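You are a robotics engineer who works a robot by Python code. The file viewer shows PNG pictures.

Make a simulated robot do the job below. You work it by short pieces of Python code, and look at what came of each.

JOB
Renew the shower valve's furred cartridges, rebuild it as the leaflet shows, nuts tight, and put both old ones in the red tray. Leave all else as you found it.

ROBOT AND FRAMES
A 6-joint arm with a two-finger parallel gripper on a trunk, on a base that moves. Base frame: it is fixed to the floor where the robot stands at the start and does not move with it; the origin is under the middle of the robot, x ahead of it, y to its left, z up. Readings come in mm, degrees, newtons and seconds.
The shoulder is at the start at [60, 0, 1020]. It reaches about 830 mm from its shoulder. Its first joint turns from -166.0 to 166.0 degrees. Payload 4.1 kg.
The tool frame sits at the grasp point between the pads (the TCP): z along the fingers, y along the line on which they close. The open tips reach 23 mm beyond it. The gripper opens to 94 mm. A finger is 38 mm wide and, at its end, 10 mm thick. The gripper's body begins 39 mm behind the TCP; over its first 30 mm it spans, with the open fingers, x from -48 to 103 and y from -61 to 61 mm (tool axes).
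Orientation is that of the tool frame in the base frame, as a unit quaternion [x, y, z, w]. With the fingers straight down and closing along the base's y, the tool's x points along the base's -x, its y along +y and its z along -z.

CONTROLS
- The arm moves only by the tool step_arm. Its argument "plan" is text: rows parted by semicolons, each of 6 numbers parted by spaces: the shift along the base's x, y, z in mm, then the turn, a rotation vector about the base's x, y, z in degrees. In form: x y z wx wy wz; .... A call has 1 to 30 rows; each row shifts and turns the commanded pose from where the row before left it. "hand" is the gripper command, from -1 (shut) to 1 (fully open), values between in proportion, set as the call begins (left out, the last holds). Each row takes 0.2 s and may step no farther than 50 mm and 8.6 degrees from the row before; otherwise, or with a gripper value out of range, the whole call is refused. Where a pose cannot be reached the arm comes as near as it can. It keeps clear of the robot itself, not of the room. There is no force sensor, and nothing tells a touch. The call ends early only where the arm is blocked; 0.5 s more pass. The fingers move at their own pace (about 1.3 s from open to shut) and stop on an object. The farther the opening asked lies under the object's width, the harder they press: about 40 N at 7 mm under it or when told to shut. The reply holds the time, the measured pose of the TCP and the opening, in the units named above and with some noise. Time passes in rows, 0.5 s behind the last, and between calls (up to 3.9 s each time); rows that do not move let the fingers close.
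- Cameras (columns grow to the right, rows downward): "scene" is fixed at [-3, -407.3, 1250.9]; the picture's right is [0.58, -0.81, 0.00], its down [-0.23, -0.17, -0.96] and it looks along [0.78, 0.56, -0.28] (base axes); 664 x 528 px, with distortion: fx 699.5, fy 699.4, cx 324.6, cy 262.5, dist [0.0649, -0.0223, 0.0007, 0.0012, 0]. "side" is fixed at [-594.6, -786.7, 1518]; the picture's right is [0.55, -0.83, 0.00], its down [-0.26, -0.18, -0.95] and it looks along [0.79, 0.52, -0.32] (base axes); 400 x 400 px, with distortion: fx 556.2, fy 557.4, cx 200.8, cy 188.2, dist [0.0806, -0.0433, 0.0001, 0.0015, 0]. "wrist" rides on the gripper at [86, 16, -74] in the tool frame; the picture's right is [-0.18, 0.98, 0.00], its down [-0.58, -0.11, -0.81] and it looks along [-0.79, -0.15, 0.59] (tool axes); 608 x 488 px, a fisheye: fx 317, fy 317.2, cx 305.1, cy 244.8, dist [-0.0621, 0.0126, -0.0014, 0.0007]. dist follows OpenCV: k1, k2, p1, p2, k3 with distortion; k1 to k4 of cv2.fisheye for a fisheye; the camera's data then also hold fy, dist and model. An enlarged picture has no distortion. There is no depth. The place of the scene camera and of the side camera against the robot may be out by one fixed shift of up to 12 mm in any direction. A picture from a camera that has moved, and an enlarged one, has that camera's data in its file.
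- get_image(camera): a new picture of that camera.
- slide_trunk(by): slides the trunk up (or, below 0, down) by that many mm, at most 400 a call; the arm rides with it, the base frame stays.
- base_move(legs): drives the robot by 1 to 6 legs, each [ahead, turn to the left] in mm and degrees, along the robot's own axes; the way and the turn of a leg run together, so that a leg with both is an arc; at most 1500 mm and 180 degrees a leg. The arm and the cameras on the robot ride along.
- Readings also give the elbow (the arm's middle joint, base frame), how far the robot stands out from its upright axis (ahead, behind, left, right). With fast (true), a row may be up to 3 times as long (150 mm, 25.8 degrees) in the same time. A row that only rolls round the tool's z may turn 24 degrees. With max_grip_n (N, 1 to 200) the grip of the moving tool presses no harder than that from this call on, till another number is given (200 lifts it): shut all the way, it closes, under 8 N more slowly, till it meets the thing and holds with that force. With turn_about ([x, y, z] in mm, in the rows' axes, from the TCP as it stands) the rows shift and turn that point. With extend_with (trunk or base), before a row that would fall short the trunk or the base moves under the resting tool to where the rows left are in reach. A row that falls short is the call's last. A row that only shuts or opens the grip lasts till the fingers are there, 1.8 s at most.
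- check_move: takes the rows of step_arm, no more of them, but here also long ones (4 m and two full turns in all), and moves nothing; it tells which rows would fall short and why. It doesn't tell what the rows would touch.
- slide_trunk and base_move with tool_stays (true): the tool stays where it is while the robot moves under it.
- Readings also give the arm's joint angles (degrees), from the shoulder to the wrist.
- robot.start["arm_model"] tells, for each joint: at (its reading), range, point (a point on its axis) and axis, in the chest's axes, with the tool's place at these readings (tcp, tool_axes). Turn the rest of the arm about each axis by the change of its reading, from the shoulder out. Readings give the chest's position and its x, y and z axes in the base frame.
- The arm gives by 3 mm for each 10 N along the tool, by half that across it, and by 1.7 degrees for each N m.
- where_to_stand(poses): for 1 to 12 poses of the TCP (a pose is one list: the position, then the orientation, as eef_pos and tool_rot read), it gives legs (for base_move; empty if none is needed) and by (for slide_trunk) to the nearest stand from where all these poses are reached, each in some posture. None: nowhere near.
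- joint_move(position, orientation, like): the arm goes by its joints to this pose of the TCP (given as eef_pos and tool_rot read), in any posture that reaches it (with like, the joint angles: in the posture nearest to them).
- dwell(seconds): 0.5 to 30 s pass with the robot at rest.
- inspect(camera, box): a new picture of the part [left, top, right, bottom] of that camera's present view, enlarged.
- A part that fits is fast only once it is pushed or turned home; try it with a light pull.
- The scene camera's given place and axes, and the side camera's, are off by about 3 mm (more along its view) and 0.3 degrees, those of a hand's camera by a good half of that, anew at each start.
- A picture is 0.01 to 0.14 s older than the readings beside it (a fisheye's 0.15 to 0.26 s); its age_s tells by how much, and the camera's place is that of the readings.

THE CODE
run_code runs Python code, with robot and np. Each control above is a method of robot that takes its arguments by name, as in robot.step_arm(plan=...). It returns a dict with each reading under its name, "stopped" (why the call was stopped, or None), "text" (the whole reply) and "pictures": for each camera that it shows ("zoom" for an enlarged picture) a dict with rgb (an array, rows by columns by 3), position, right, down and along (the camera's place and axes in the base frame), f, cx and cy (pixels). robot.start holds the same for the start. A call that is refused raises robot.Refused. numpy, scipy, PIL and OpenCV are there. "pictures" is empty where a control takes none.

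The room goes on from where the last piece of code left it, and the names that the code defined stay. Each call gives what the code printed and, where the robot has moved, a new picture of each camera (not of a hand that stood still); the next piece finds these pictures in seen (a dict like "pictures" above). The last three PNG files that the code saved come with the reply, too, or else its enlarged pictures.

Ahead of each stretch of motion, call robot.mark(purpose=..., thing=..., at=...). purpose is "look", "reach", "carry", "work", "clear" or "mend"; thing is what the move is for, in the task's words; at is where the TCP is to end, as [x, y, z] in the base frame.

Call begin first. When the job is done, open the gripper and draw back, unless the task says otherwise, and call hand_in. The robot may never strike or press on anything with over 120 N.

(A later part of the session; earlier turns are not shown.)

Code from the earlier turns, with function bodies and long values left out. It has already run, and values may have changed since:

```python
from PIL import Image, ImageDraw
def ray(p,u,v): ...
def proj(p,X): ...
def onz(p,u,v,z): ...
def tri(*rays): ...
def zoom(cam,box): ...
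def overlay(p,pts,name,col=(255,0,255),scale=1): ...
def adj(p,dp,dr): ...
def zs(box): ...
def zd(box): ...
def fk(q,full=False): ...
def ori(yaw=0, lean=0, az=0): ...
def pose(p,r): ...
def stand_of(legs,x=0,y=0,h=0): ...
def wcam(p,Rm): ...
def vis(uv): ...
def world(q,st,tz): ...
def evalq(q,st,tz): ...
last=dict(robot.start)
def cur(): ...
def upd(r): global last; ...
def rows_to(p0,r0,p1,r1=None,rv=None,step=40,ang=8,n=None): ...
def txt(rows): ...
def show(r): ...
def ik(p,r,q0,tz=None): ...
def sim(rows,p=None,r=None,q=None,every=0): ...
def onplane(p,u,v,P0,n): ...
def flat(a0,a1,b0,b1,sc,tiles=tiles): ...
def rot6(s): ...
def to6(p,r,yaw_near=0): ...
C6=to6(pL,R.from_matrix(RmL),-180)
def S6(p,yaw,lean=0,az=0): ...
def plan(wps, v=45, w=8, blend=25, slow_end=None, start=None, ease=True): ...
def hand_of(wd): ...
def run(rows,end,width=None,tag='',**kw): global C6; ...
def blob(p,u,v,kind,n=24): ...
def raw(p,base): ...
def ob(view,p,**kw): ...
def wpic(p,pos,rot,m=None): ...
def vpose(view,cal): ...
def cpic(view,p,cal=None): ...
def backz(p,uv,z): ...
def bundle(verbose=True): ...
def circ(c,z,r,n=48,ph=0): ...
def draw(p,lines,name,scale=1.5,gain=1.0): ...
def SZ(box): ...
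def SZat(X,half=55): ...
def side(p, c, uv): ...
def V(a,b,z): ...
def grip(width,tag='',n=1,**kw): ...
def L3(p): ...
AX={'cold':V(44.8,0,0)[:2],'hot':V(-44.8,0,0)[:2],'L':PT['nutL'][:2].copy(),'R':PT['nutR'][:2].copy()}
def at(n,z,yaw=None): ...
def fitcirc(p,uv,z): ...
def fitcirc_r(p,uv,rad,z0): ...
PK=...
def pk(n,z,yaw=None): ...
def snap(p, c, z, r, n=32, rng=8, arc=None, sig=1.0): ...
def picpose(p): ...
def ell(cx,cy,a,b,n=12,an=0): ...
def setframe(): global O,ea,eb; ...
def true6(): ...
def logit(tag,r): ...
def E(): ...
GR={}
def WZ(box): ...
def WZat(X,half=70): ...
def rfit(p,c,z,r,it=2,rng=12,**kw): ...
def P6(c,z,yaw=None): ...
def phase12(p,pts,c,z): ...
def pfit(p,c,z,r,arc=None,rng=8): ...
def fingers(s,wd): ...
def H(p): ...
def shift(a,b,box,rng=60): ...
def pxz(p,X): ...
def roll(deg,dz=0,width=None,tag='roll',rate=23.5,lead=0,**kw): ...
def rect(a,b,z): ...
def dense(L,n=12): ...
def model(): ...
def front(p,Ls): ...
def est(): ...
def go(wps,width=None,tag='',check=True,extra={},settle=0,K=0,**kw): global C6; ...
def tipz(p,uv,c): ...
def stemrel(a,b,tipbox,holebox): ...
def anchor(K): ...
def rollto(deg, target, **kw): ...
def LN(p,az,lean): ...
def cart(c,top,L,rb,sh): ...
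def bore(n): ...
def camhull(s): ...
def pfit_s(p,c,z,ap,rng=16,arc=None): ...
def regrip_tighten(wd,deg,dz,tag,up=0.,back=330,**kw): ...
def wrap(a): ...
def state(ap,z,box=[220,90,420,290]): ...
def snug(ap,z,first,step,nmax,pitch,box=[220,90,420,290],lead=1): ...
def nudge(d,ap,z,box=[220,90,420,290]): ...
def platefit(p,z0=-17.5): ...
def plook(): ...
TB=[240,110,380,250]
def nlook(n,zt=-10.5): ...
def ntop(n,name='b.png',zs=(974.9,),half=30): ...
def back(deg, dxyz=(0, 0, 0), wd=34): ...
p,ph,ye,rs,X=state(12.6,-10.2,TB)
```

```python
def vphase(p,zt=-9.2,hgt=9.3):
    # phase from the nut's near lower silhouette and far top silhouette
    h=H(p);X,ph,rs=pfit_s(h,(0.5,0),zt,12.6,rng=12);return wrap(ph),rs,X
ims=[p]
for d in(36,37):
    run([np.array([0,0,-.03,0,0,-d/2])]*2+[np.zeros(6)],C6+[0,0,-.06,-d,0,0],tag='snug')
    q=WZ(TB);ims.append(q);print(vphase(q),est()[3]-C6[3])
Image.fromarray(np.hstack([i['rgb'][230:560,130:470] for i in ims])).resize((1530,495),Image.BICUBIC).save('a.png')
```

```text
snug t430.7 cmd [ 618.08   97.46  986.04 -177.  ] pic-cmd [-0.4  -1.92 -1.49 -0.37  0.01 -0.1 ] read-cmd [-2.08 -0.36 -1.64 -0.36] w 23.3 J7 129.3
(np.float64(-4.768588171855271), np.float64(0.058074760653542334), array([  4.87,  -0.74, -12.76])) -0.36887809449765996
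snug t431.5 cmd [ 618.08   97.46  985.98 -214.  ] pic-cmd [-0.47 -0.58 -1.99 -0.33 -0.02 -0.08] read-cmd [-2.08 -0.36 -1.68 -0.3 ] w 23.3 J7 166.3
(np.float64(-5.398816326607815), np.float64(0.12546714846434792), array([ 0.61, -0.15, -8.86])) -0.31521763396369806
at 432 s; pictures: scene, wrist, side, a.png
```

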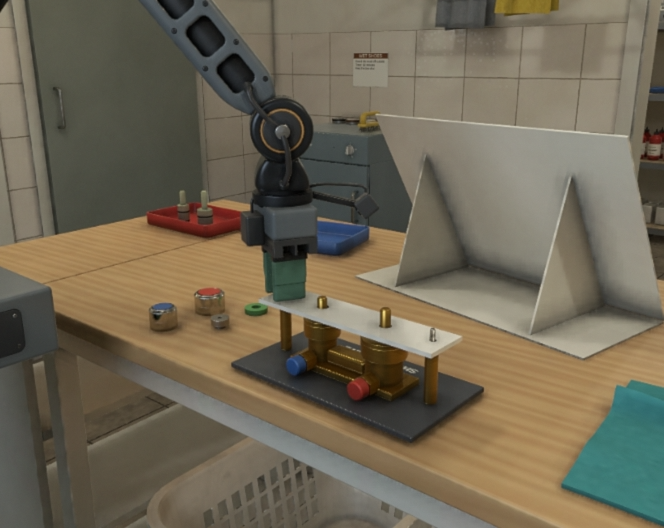

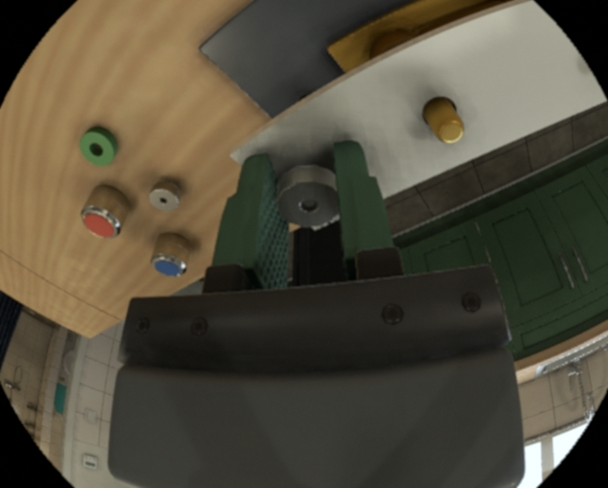

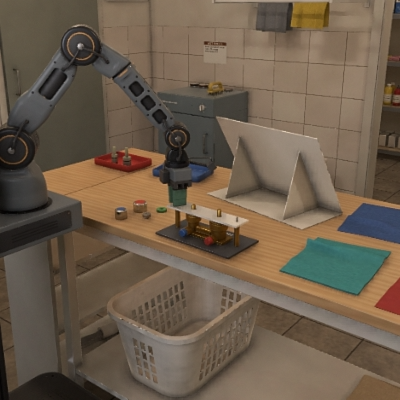

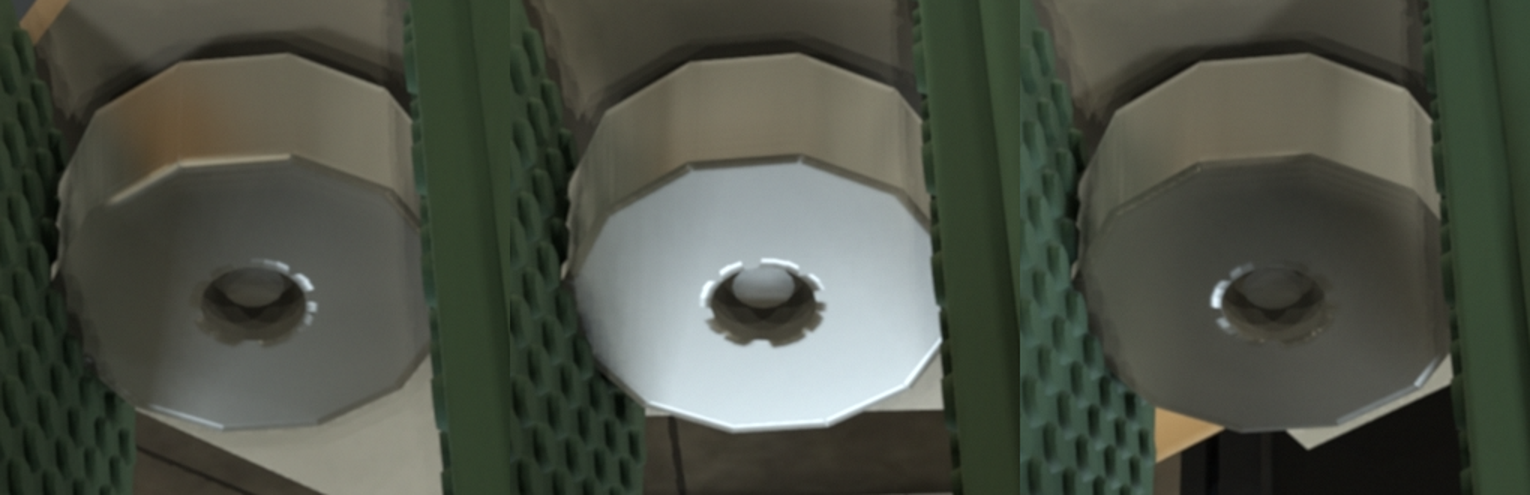

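```python
back(295,(0,0,0.8))
def edge(p):
    # columns of the near lower silhouette's vertices -> phase, via polygon fit on that arc
    h=H(p);best=None
    x,rs=pfit(h,(0.8,0),-18.6,12.9,arc=(125,235),rng=14);return wrap(x[2]),round(rs,2),x
print([edge(i)[:2] for i in ims])
roll(-110,-0.2,width=0,lead=1,tag='snug')
q=WZ(TB);ims=[q];print(vphase(q),edge(q),est()[3]-C6[3])
Image.fromarray(np.hstack([i['rgb'][230:560,130:470] for i in ims])).resize((510*len(ims),495),Image.BICUBIC).save('a.png')
```

```text
back t435.5 cmd [618.08  97.46 986.78  81.  ] pic-cmd [-1.11 -0.27  0.44 -0.18  0.04 -0.12] read-cmd [-2.58 -0.06 -2.48 -0.24] w 34.4 J7 -128.6
[(np.float64(-5.058941541434201), np.float64(0.01)), (np.float64(-5.00140314198633), np.float64(0.02)), (np.float64(-5.088433930495654), np.float64(0.01))]
snug t437.9 cmd [618.08  97.46 986.58 -29.  ] pic-cmd [-1.08 -0.48 -0.76 -0.72 -0.06  0.04] read-cmd [-2.18 -0.16 -2.58 -0.66] w 24.6 J7 -17.6
(np.float64(-0.4969487670922419), np.float64(0.04898372403485496), array([  0.56,  -0.13, -10.35])) (np.float64(-0.4014726100089945), np.float64(0.01), array([-0.16,  0.02, 29.6 , 12.54])) -0.68940069781112
at 438 s; pictures: scene, wrist, side, a.png
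```

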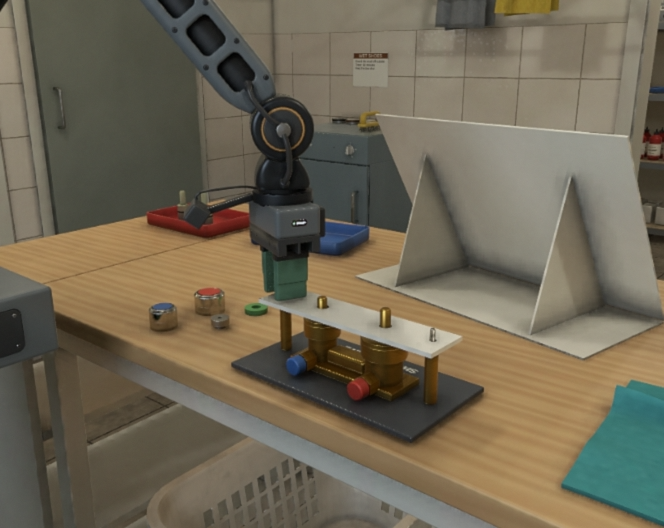

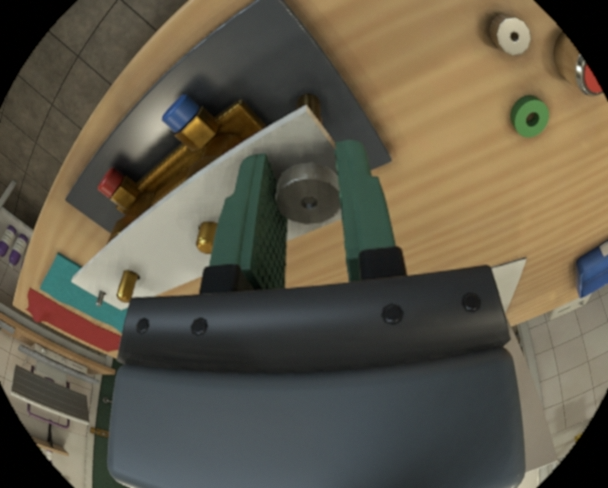

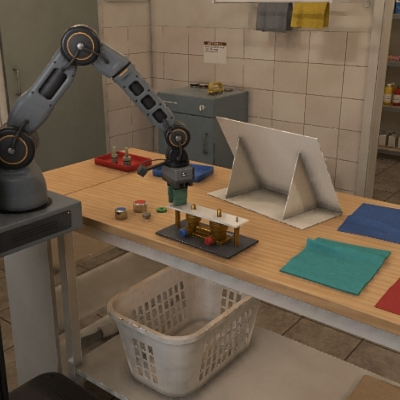

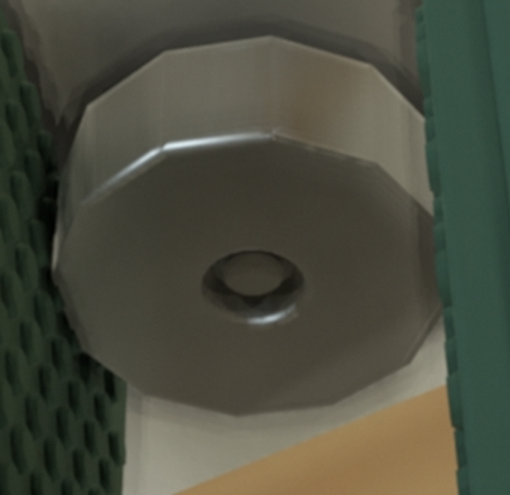

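```python
def snug2(steps,ph0,thr=2.5):
    global ims
    for d in steps:
        n=int(np.ceil(d/23.5))
        run([np.array([0,0,-d/360/n*.5,0,0,-d/n])]*n+[np.zeros(6)],C6+[0,0,-d/720,-d,0,0],tag='snug')
        q=WZ(TB);ims.append(q);e=edge(q);ye=est()[3]-C6[3];print('   slip %.1f res %.2f lag %.1f nut %.1f'%(e[0]-ph0,e[1],ye,C6[3]+ye+e[0]),e[2])
        if abs(e[0]-ph0)>thr: break
    Image.fromarray(np.hstack([i['rgb'][230:560,130:470] for i in ims[-4:]])).save('a.png')
snug2([44,40,40,20,20],-0.4)
```

```text
snug t438.8 cmd [618.08  97.46 986.52 -73.  ] pic-cmd [-0.68  0.73 -2.87 -0.67  0.02  0.18] read-cmd [-2.18 -0.16 -2.72 -0.58] w 24.6 J7 26.1
   slip -0.0 res 0.02 lag -0.6 nut -74.0 [-0.17  0.02 29.59 12.54]
snug t440.2 cmd [ 618.08   97.46  986.46 -113.  ] pic-cmd [-0.59  0.47 -0.99 -0.41  0.15  0.2 ] read-cmd [-2.58 -0.56 -1.76 -0.41] w 24.6 J7 65.6
   slip 0.1 res 0.02 lag -0.4 nut -113.7 [-0.16  0.04 29.69 12.54]
snug t441.1 cmd [ 618.08   97.46  986.41 -153.  ] pic-cmd [-0.86 -0.2  -0.72 -0.44  0.24 -0.07] read-cmd [-2.88 -0.76 -1.41 -0.51] w 24.0 J7 105.3
   slip 11.9 res 0.01 lag -0.5 nut -142.0 [-0.68  0.06 11.49 12.47]
at 441 s; pictures: scene, wrist, side, a.png
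```

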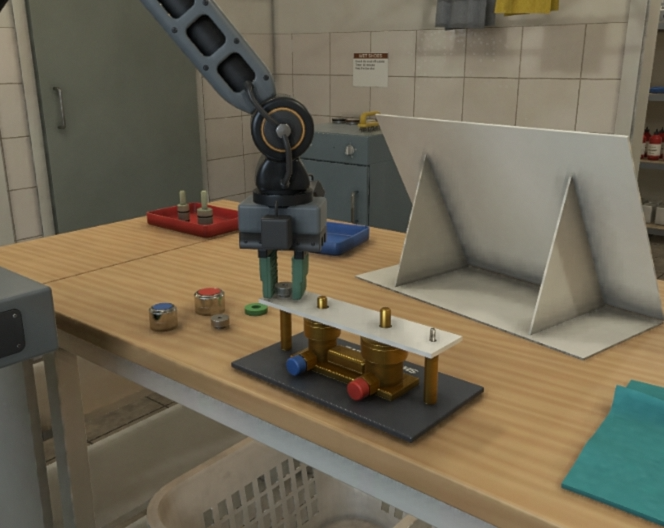

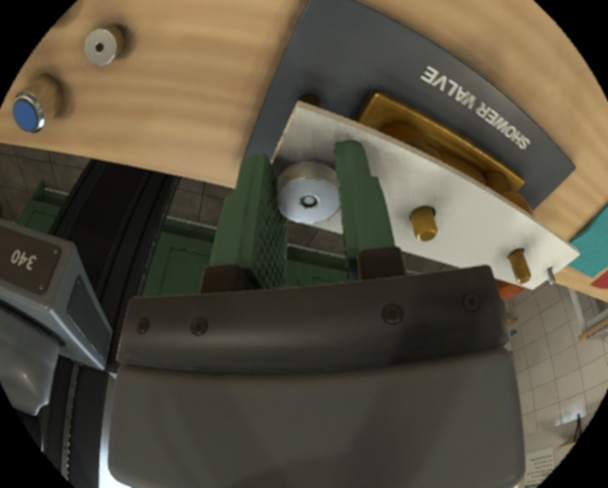

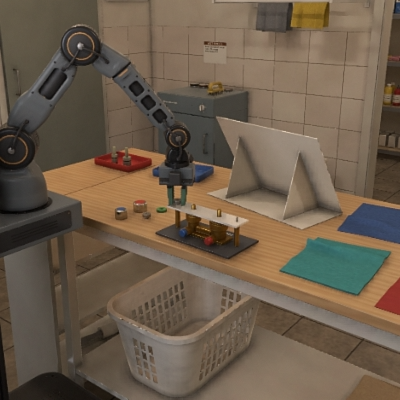

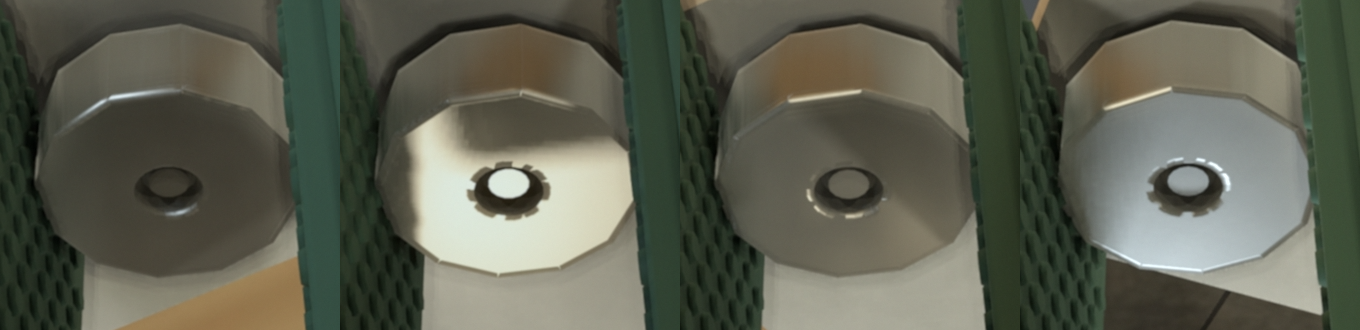

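```python
snug2([14],-0.4)
sL3=ntop('L')
```

```text
snug t441.7 cmd [ 618.08   97.46  986.39 -167.  ] pic-cmd [-0.31 -1.15 -0.17  0.26  0.29 -0.04] read-cmd [-2.88 -0.66 -1.19  0.33] w 23.1 J7 118.6
   slip -9.5 res 0.01 lag 0.3 nut -176.6 [-0.81  0.1  20.09 12.48]
at 442 s; pictures: scene, wrist, side, a.png, b.png
```

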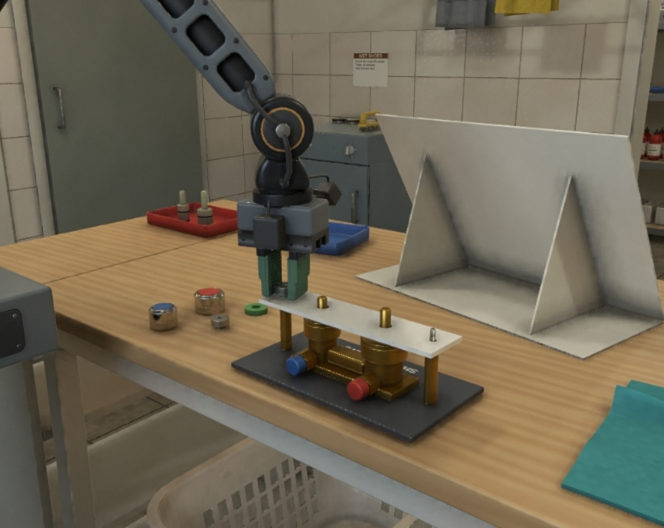

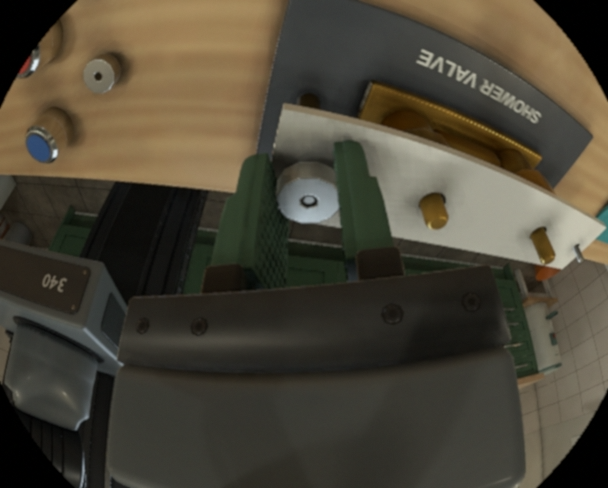

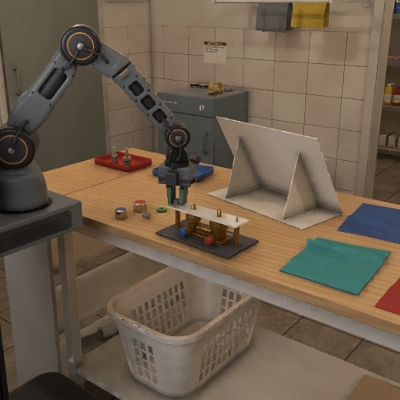

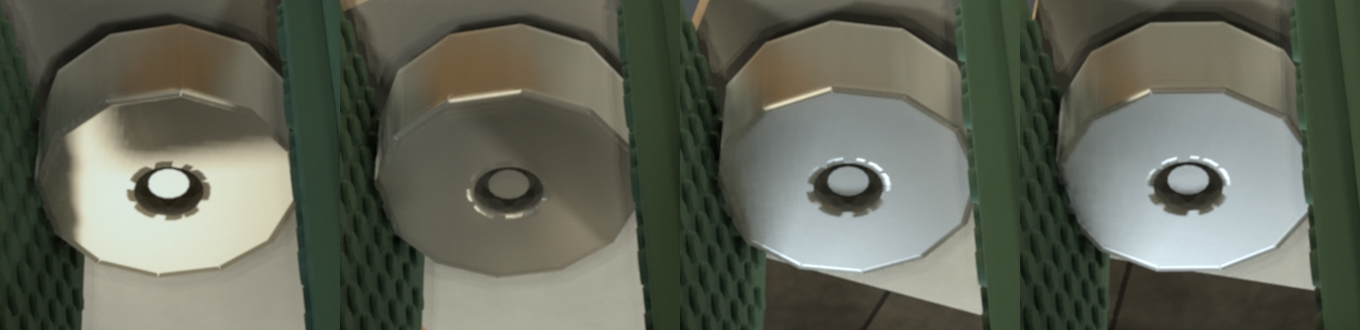

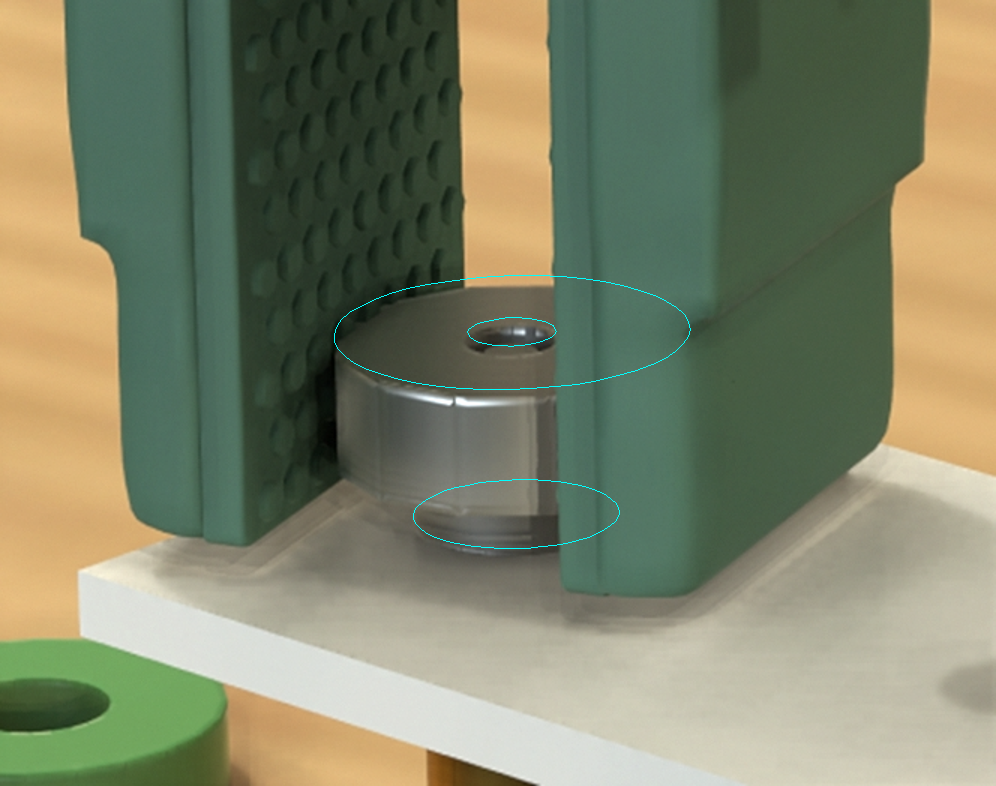

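```python
snug2([16],-0.4)
```

```text
snug t442.3 cmd [ 618.08   97.46  986.37 -183.  ] pic-cmd [-0.9  -0.63 -0.75  0.54  0.2  -0.17] read-cmd [-2.78 -0.56 -1.17  0.59] w 23.3 J7 134.2
   slip -4.4 res 0.02 lag 0.6 nut -187.3 [-0.72  0.12 25.16 12.45]
at 442 s; pictures: scene, wrist, side, a.png
```

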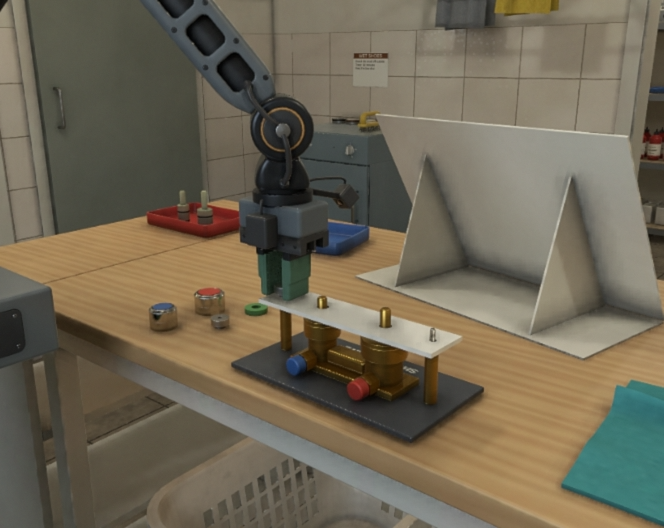

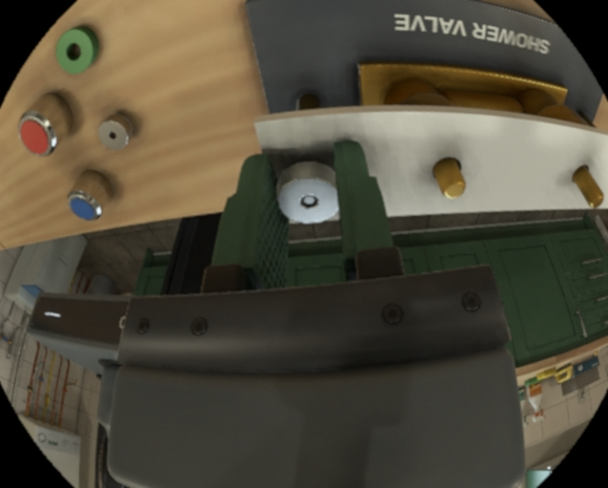

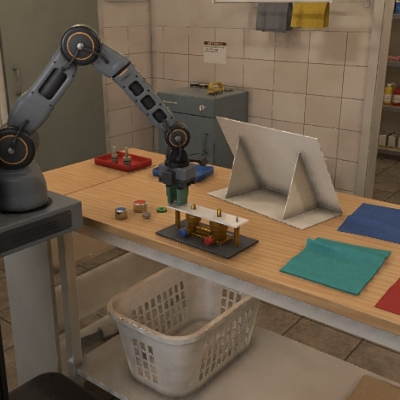

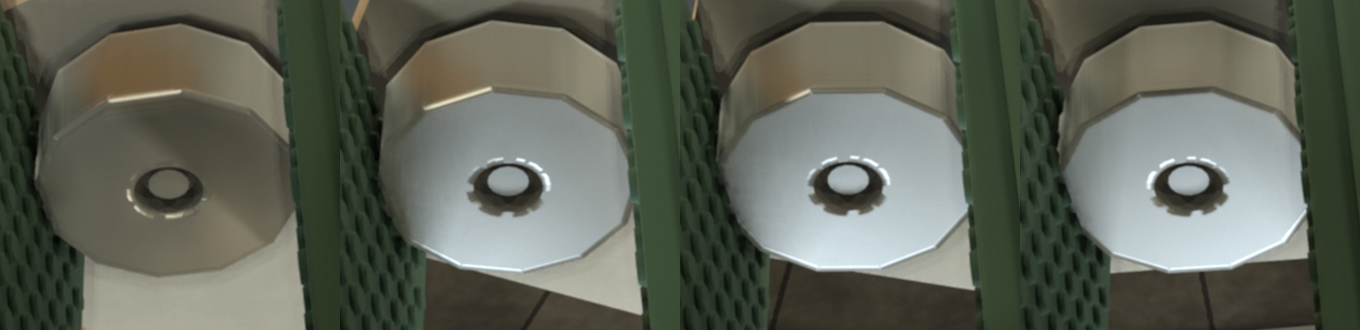

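```python
snug2([16],-0.4)
```

```text
snug t442.9 cmd [ 618.08   97.46  986.34 -199.  ] pic-cmd [ 0.58 -1.82 -0.89  0.41  0.05 -0.21] read-cmd [-1.98 -0.56 -1.84  0.47] w 24.7 J7 150.3
   slip 1.3 res 0.02 lag 0.4 nut -197.6 [-0.69  0.16  0.94 12.43]
at 443 s; pictures: scene, wrist, side, a.png
```

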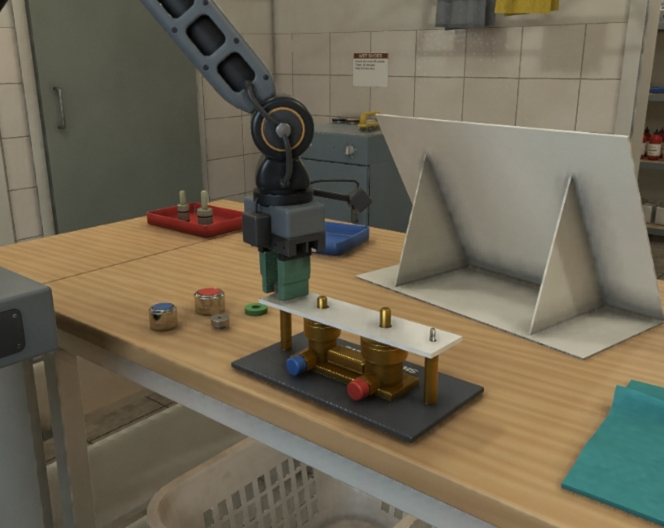

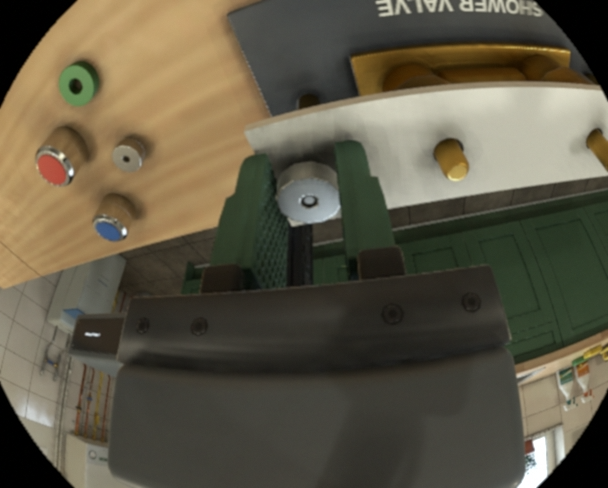

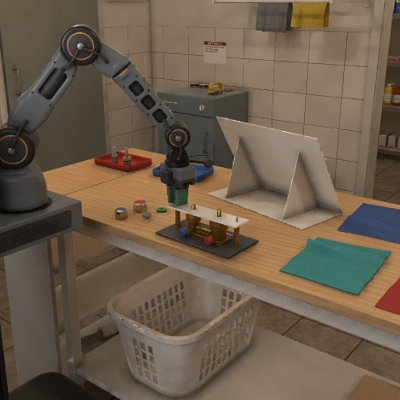

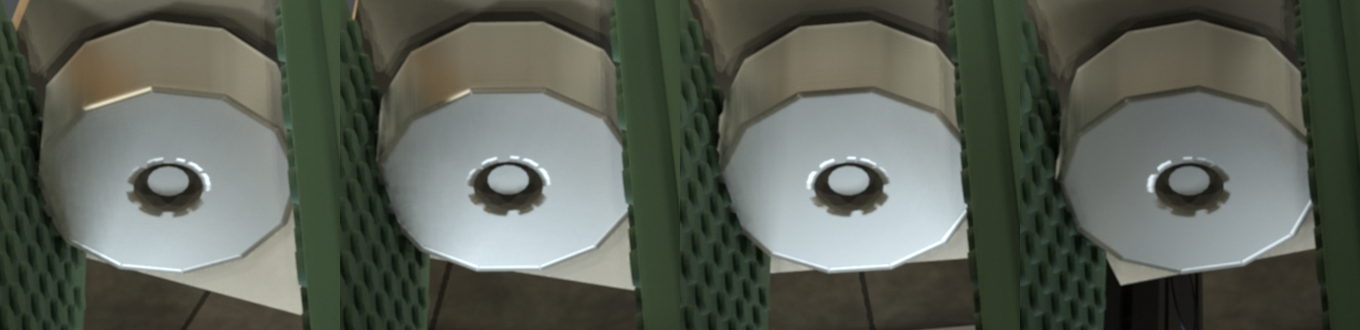

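```python
snug2([15],-0.4)
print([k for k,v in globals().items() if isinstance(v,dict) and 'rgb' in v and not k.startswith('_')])
```

```text
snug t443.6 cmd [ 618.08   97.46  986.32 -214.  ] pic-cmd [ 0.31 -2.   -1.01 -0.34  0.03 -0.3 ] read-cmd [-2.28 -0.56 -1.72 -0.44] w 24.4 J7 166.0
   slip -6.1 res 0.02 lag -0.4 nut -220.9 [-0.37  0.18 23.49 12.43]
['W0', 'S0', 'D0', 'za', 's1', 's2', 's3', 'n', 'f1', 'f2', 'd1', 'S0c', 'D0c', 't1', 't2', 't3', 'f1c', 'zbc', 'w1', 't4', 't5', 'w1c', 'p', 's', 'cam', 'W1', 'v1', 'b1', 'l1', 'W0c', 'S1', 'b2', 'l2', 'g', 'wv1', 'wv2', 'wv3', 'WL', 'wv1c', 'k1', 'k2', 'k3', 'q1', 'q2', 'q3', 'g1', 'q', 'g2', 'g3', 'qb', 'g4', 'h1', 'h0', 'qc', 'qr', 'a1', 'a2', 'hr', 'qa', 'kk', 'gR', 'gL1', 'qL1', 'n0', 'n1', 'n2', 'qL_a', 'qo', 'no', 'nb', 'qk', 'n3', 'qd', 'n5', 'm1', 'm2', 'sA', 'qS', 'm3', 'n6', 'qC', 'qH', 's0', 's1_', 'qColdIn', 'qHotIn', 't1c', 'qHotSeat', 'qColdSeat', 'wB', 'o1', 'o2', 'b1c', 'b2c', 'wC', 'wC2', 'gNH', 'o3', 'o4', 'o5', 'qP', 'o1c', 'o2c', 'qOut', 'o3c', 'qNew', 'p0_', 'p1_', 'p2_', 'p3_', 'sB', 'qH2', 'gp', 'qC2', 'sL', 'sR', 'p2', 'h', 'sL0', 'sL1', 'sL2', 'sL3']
at 444 s; pictures: scene, wrist, side, a.png
```

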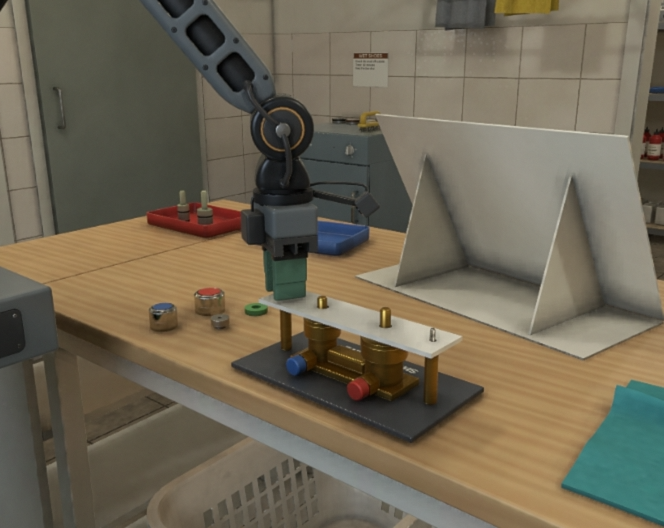

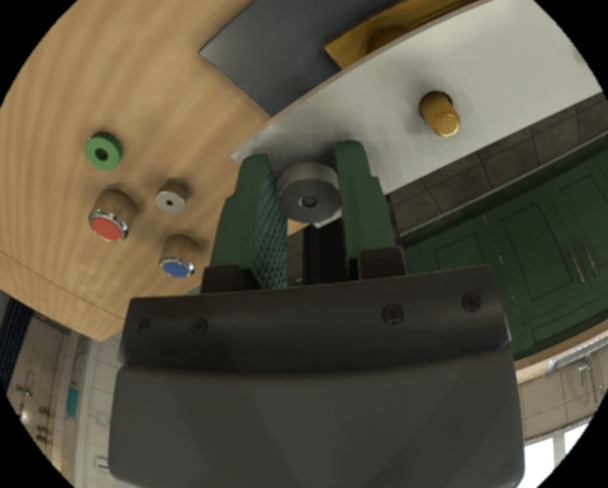

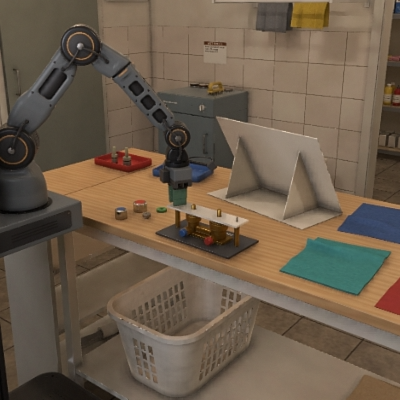

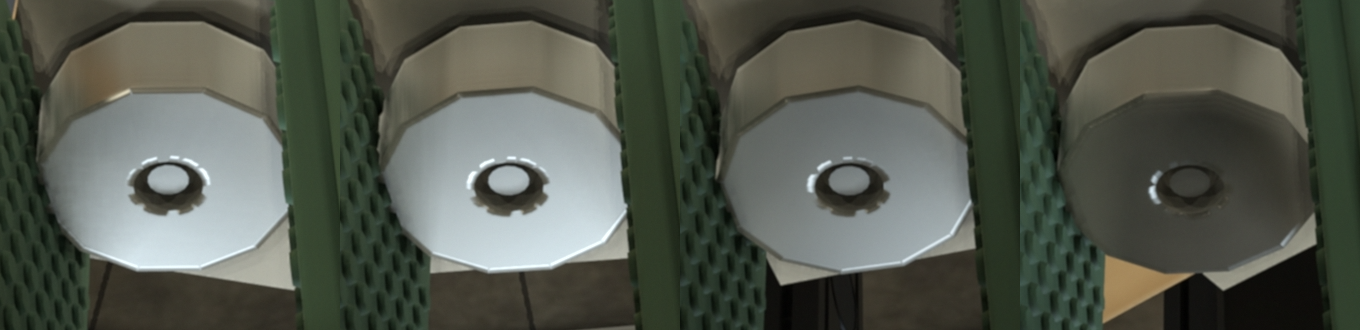

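```python
back(84,(0,0,0.3))
q=WZ(TB);e=edge(q);ye=est()[3]-C6[3];print('open: phase',e,'nut',C6[3]+ye+e[0]);ims=[q]
sL4=ntop('L')
run([np.zeros(6),np.array([0,0,0,0,0,-12]),np.zeros(6)],C6+[0,0,0,-12,0,0],0,'try')
q=WZ(TB);e=edge(q);ye=est()[3]-C6[3];print('shut+12: phase',e,'lag',ye,'nut',C6[3]+ye+e[0]);ims.append(q)
Image.fromarray(np.hstack([i['rgb'][230:560,130:470] for i in ims[-4:]])).save('a.png')
```

```text
back t446.1 cmd [ 618.08   97.46  986.62 -130.  ] pic-cmd [ 0.04 -0.78 -0.51 -0.54  0.1   0.01] read-cmd [-2.28 -0.76 -1.92 -0.56] w 34.4 J7 82.6
open: phase (np.float64(2.253030857089172), np.float64(0.11), array([-0.6 , -0.12,  2.25, 13.05])) nut -128.30002707430697
try t447.6 cmd [ 618.08   97.46  986.62 -142.  ] pic-cmd [-0.54 -0.69  0.14  0.79  0.06  0.08] read-cmd [-2.58 -1.06 -2.42  0.9 ] w 23.2 J7 93.3
shut+12: phase (np.float64(8.55135279728475), np.float64(0.02), array([-1.15,  0.16,  8.55, 12.42])) lag 0.8440929653988576 nut -132.6045542373164
at 448 s; pictures: scene, wrist, side, b.png, a.png
```

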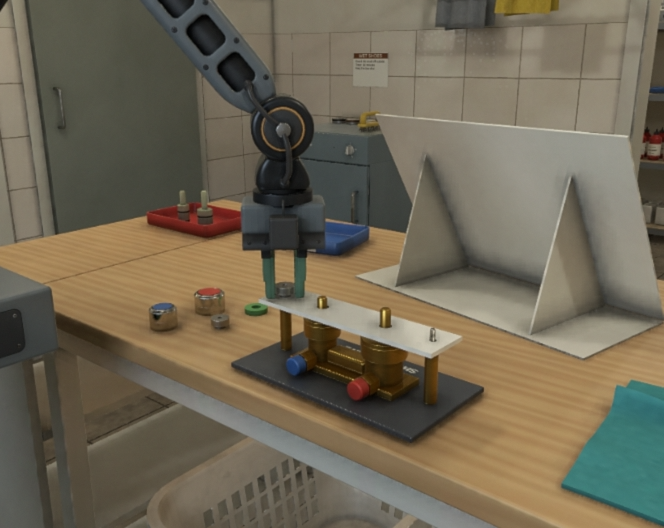

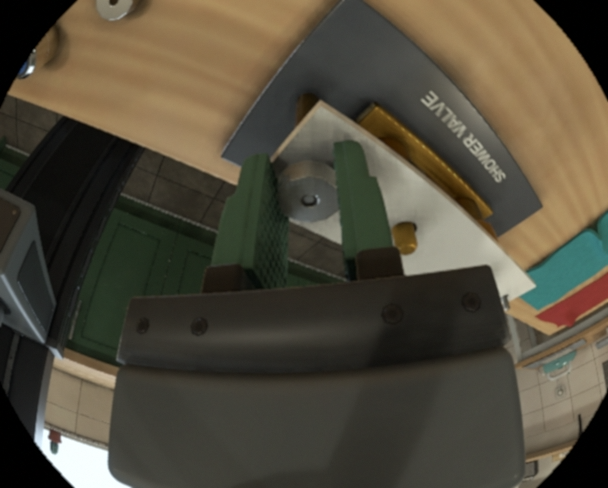

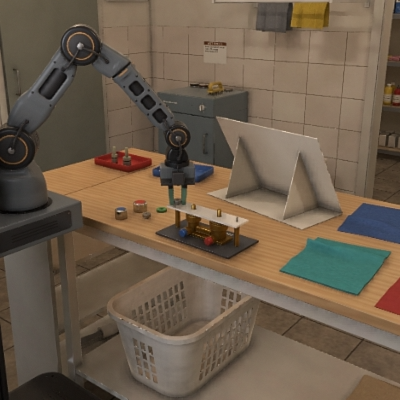

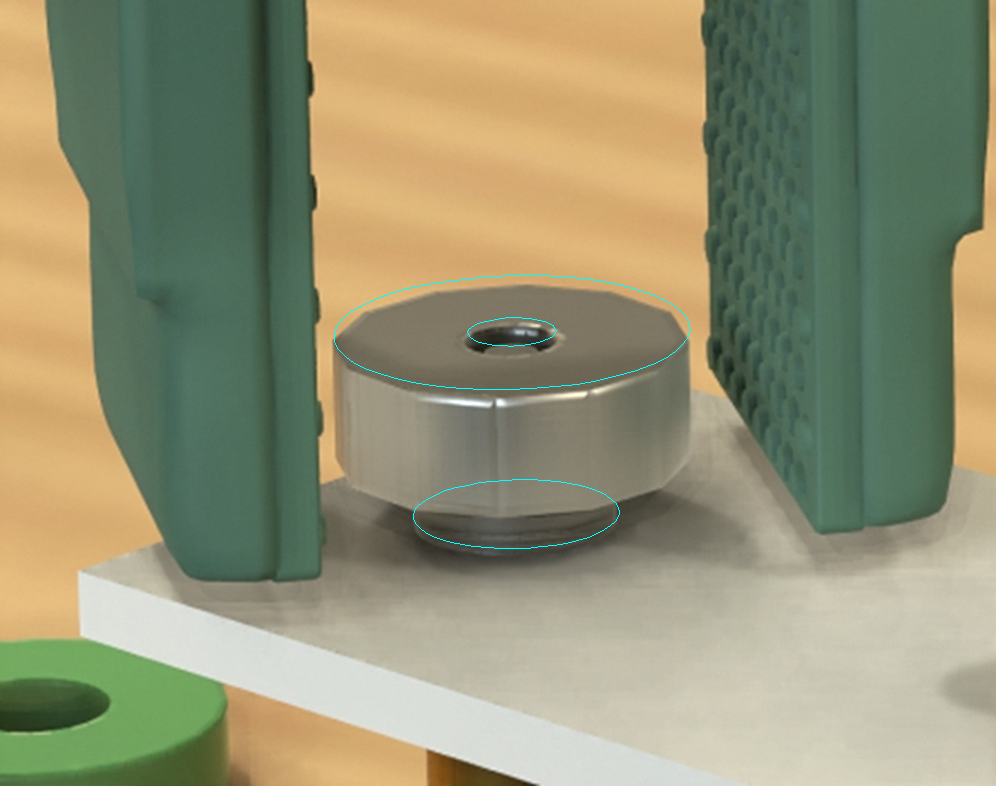

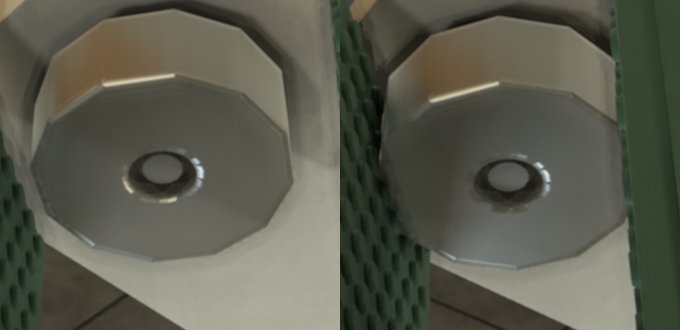

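```python
robot.mark(purpose='clear',thing='thumb nut',at=[618.1,97.5,1008])
grip(36,'open')
anchor(.6)
robot.mark(purpose='reach',thing='thumb nut',at=[640,230,907.5])
go([at('L',1012,-142),P6(np.array([634,185.]),1012,-100),pk('tR',985,-80),pk('tR',932,-71.5)],width=36,tag='pre tR',blend=[10,30,30],slow_end=6,settle=2)
p=WZat(np.r_[PK['tR'],895.6],55);e=est();print(e)
x,rs=pfit(p,PK['tR'],895.6,12.9,rng=16);x,rs=pfit(p,x,895.6,12.9);print(x,rs)
draw(p,[circ(x,895.6,x[3]/.966,12,x[2]+15)]+fingers(C6,last['grip_width']),'a.png',gain=1.3)
s=SZat(np.r_[PK['tR'],905],45)
draw(s,[circ(PK['tR'],895.6,12.94,12,18+15)]+fingers(np.r_[C6[:3],e[3],0,0],last['grip_width']),'b.png',gain=1.3)
```

```text
open t448.3 cmd [ 618.08   97.46  986.62 -142.  ] pic-cmd [-0.13 -0.07 -0.44 -0.37  0.1  -0.1 ] read-cmd [-2.68 -1.16 -2.42 -0.3 ] w 36.1 J7 94.3
pre tR t451.6 cmd [640.  230.  932.  -71.5] pic-cmd [-0.52  0.03 -1.41 -0.35 -0.13  0.  ] read-cmd [-1.4 -0.5 -2.1 -0.2] w 36.1 J7 41.8
[639.99 229.61 931.35 -71.78  -0.09   0.16]
[640.63 230.28  18.26  12.31] 0.11443821685887379
at 452 s; pictures: scene, wrist, side, a.png, b.png
```

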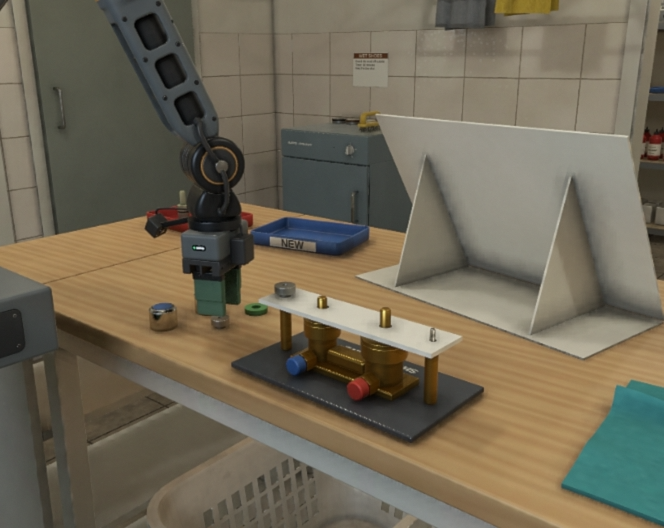

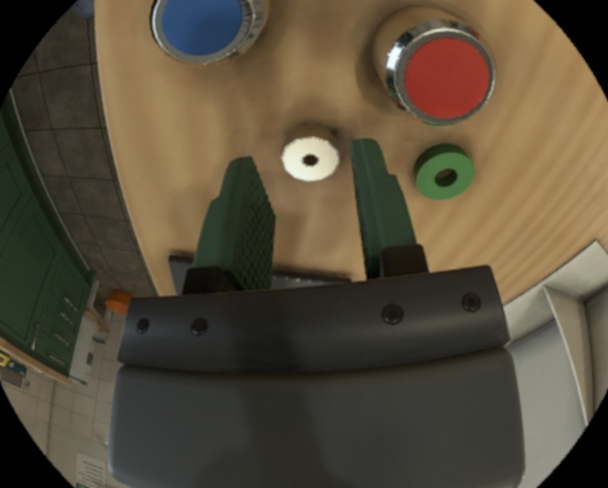

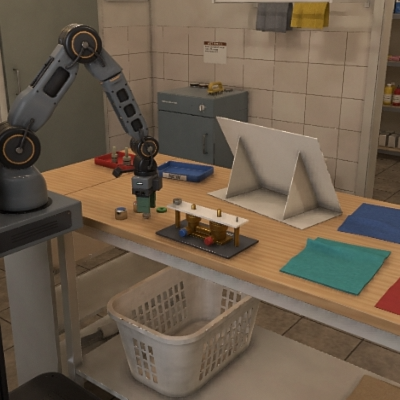

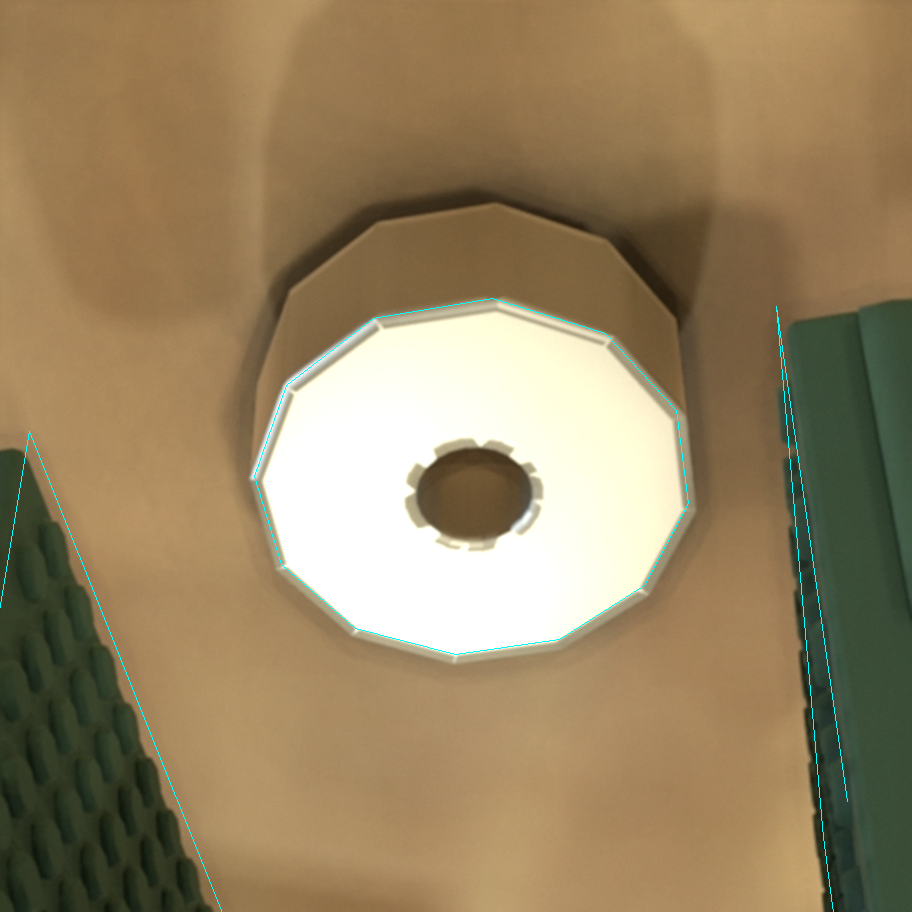

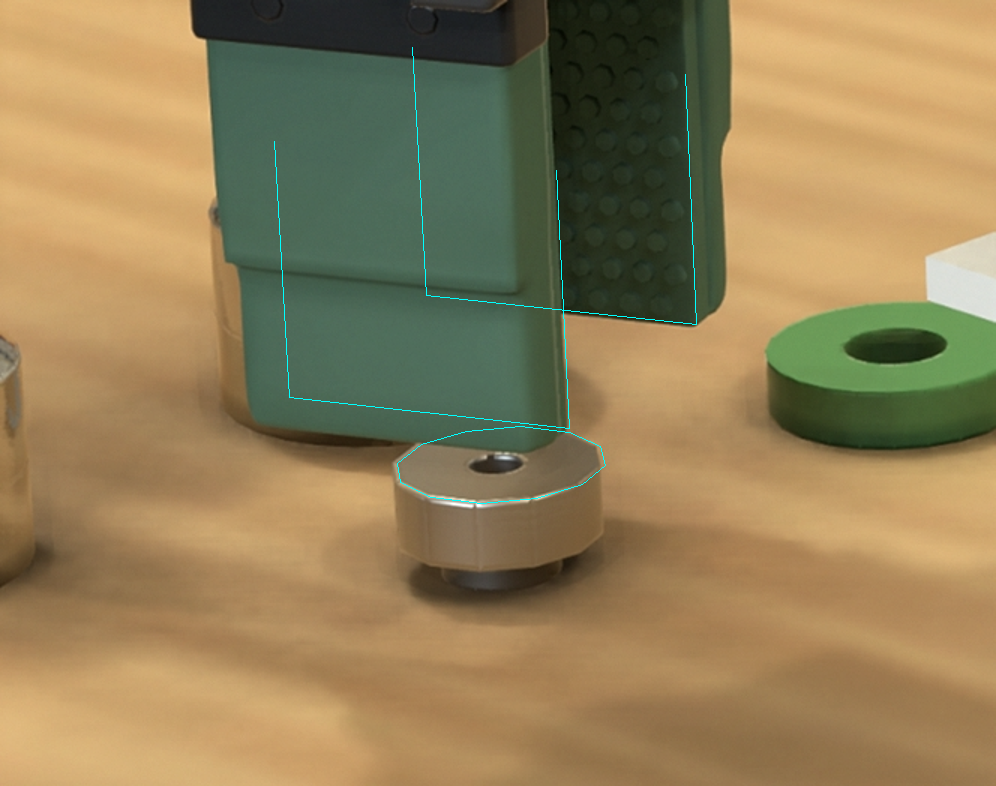

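```python
PK['tR']=np.array([640.5,230.6])
go([pk('tR',914,-71.5),pk('tR',907.8,-71.5)],width=34,tag='down',slow_end=6)
grip(0,'shut')
p=WZ(TB);GR['tR2']=p;print(edge(p),pfit_s(H(p),(0,0),-11,12.6),pfit(H(p),(0,0),-11,12.9))
assert 22<last['grip_width']<26
robot.mark(purpose='carry',thing='thumb nut',at=[596.5,-110.7,988])
go([pk('tR',940,-71.5),P6(np.array([632,175.]),1026,-55),at('R',1026,24),at('R',1002,26.5)],tag='over R',blend=[20,35,18],slow_end=4,settle=2)
p,s=nlook('R',-11)
```

```text
down t452.9 cmd [640.5 230.6 907.8 -71.5] pic-cmd [ 0.27  0.85 -0.27 -0.24 -0.05  0.23] read-cmd [-1.7  1.  -1.8 -0.2] w 34.4 J7 42.1
shut t453.7 cmd [640.5 230.6 907.8 -71.5] pic-cmd [ 0.26  0.86 -0.38 -0.24 -0.04  0.23] read-cmd [-1.7  1.  -1.9 -0.2] w 23.9 J7 42.1
(np.float64(-1.492773496053502), np.float64(0.07), array([-0.6 ,  0.2 , 28.51, 13.05])) (array([  5.26,  -1.04, -17.05]), np.float64(29.503765037781374), np.float64(0.04558322820320537)) (array([-0.34, -0.02, 29.52, 12.14]), np.float64(0.12859418581163684))
over R t457.8 cmd [ 596.52 -110.74 1002.     26.5 ] pic-cmd [-1.52 -0.06 -2.27 -0.48 -0.27 -0.23] read-cmd [-2.22 -0.06 -2.   -0.37] w 23.9 J7 -89.3
est [ 595.6  -110.95 1000.97   26.07   -0.23   -0.2 ]
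at 458 s; pictures: scene, wrist, side, a.png, b.png
```

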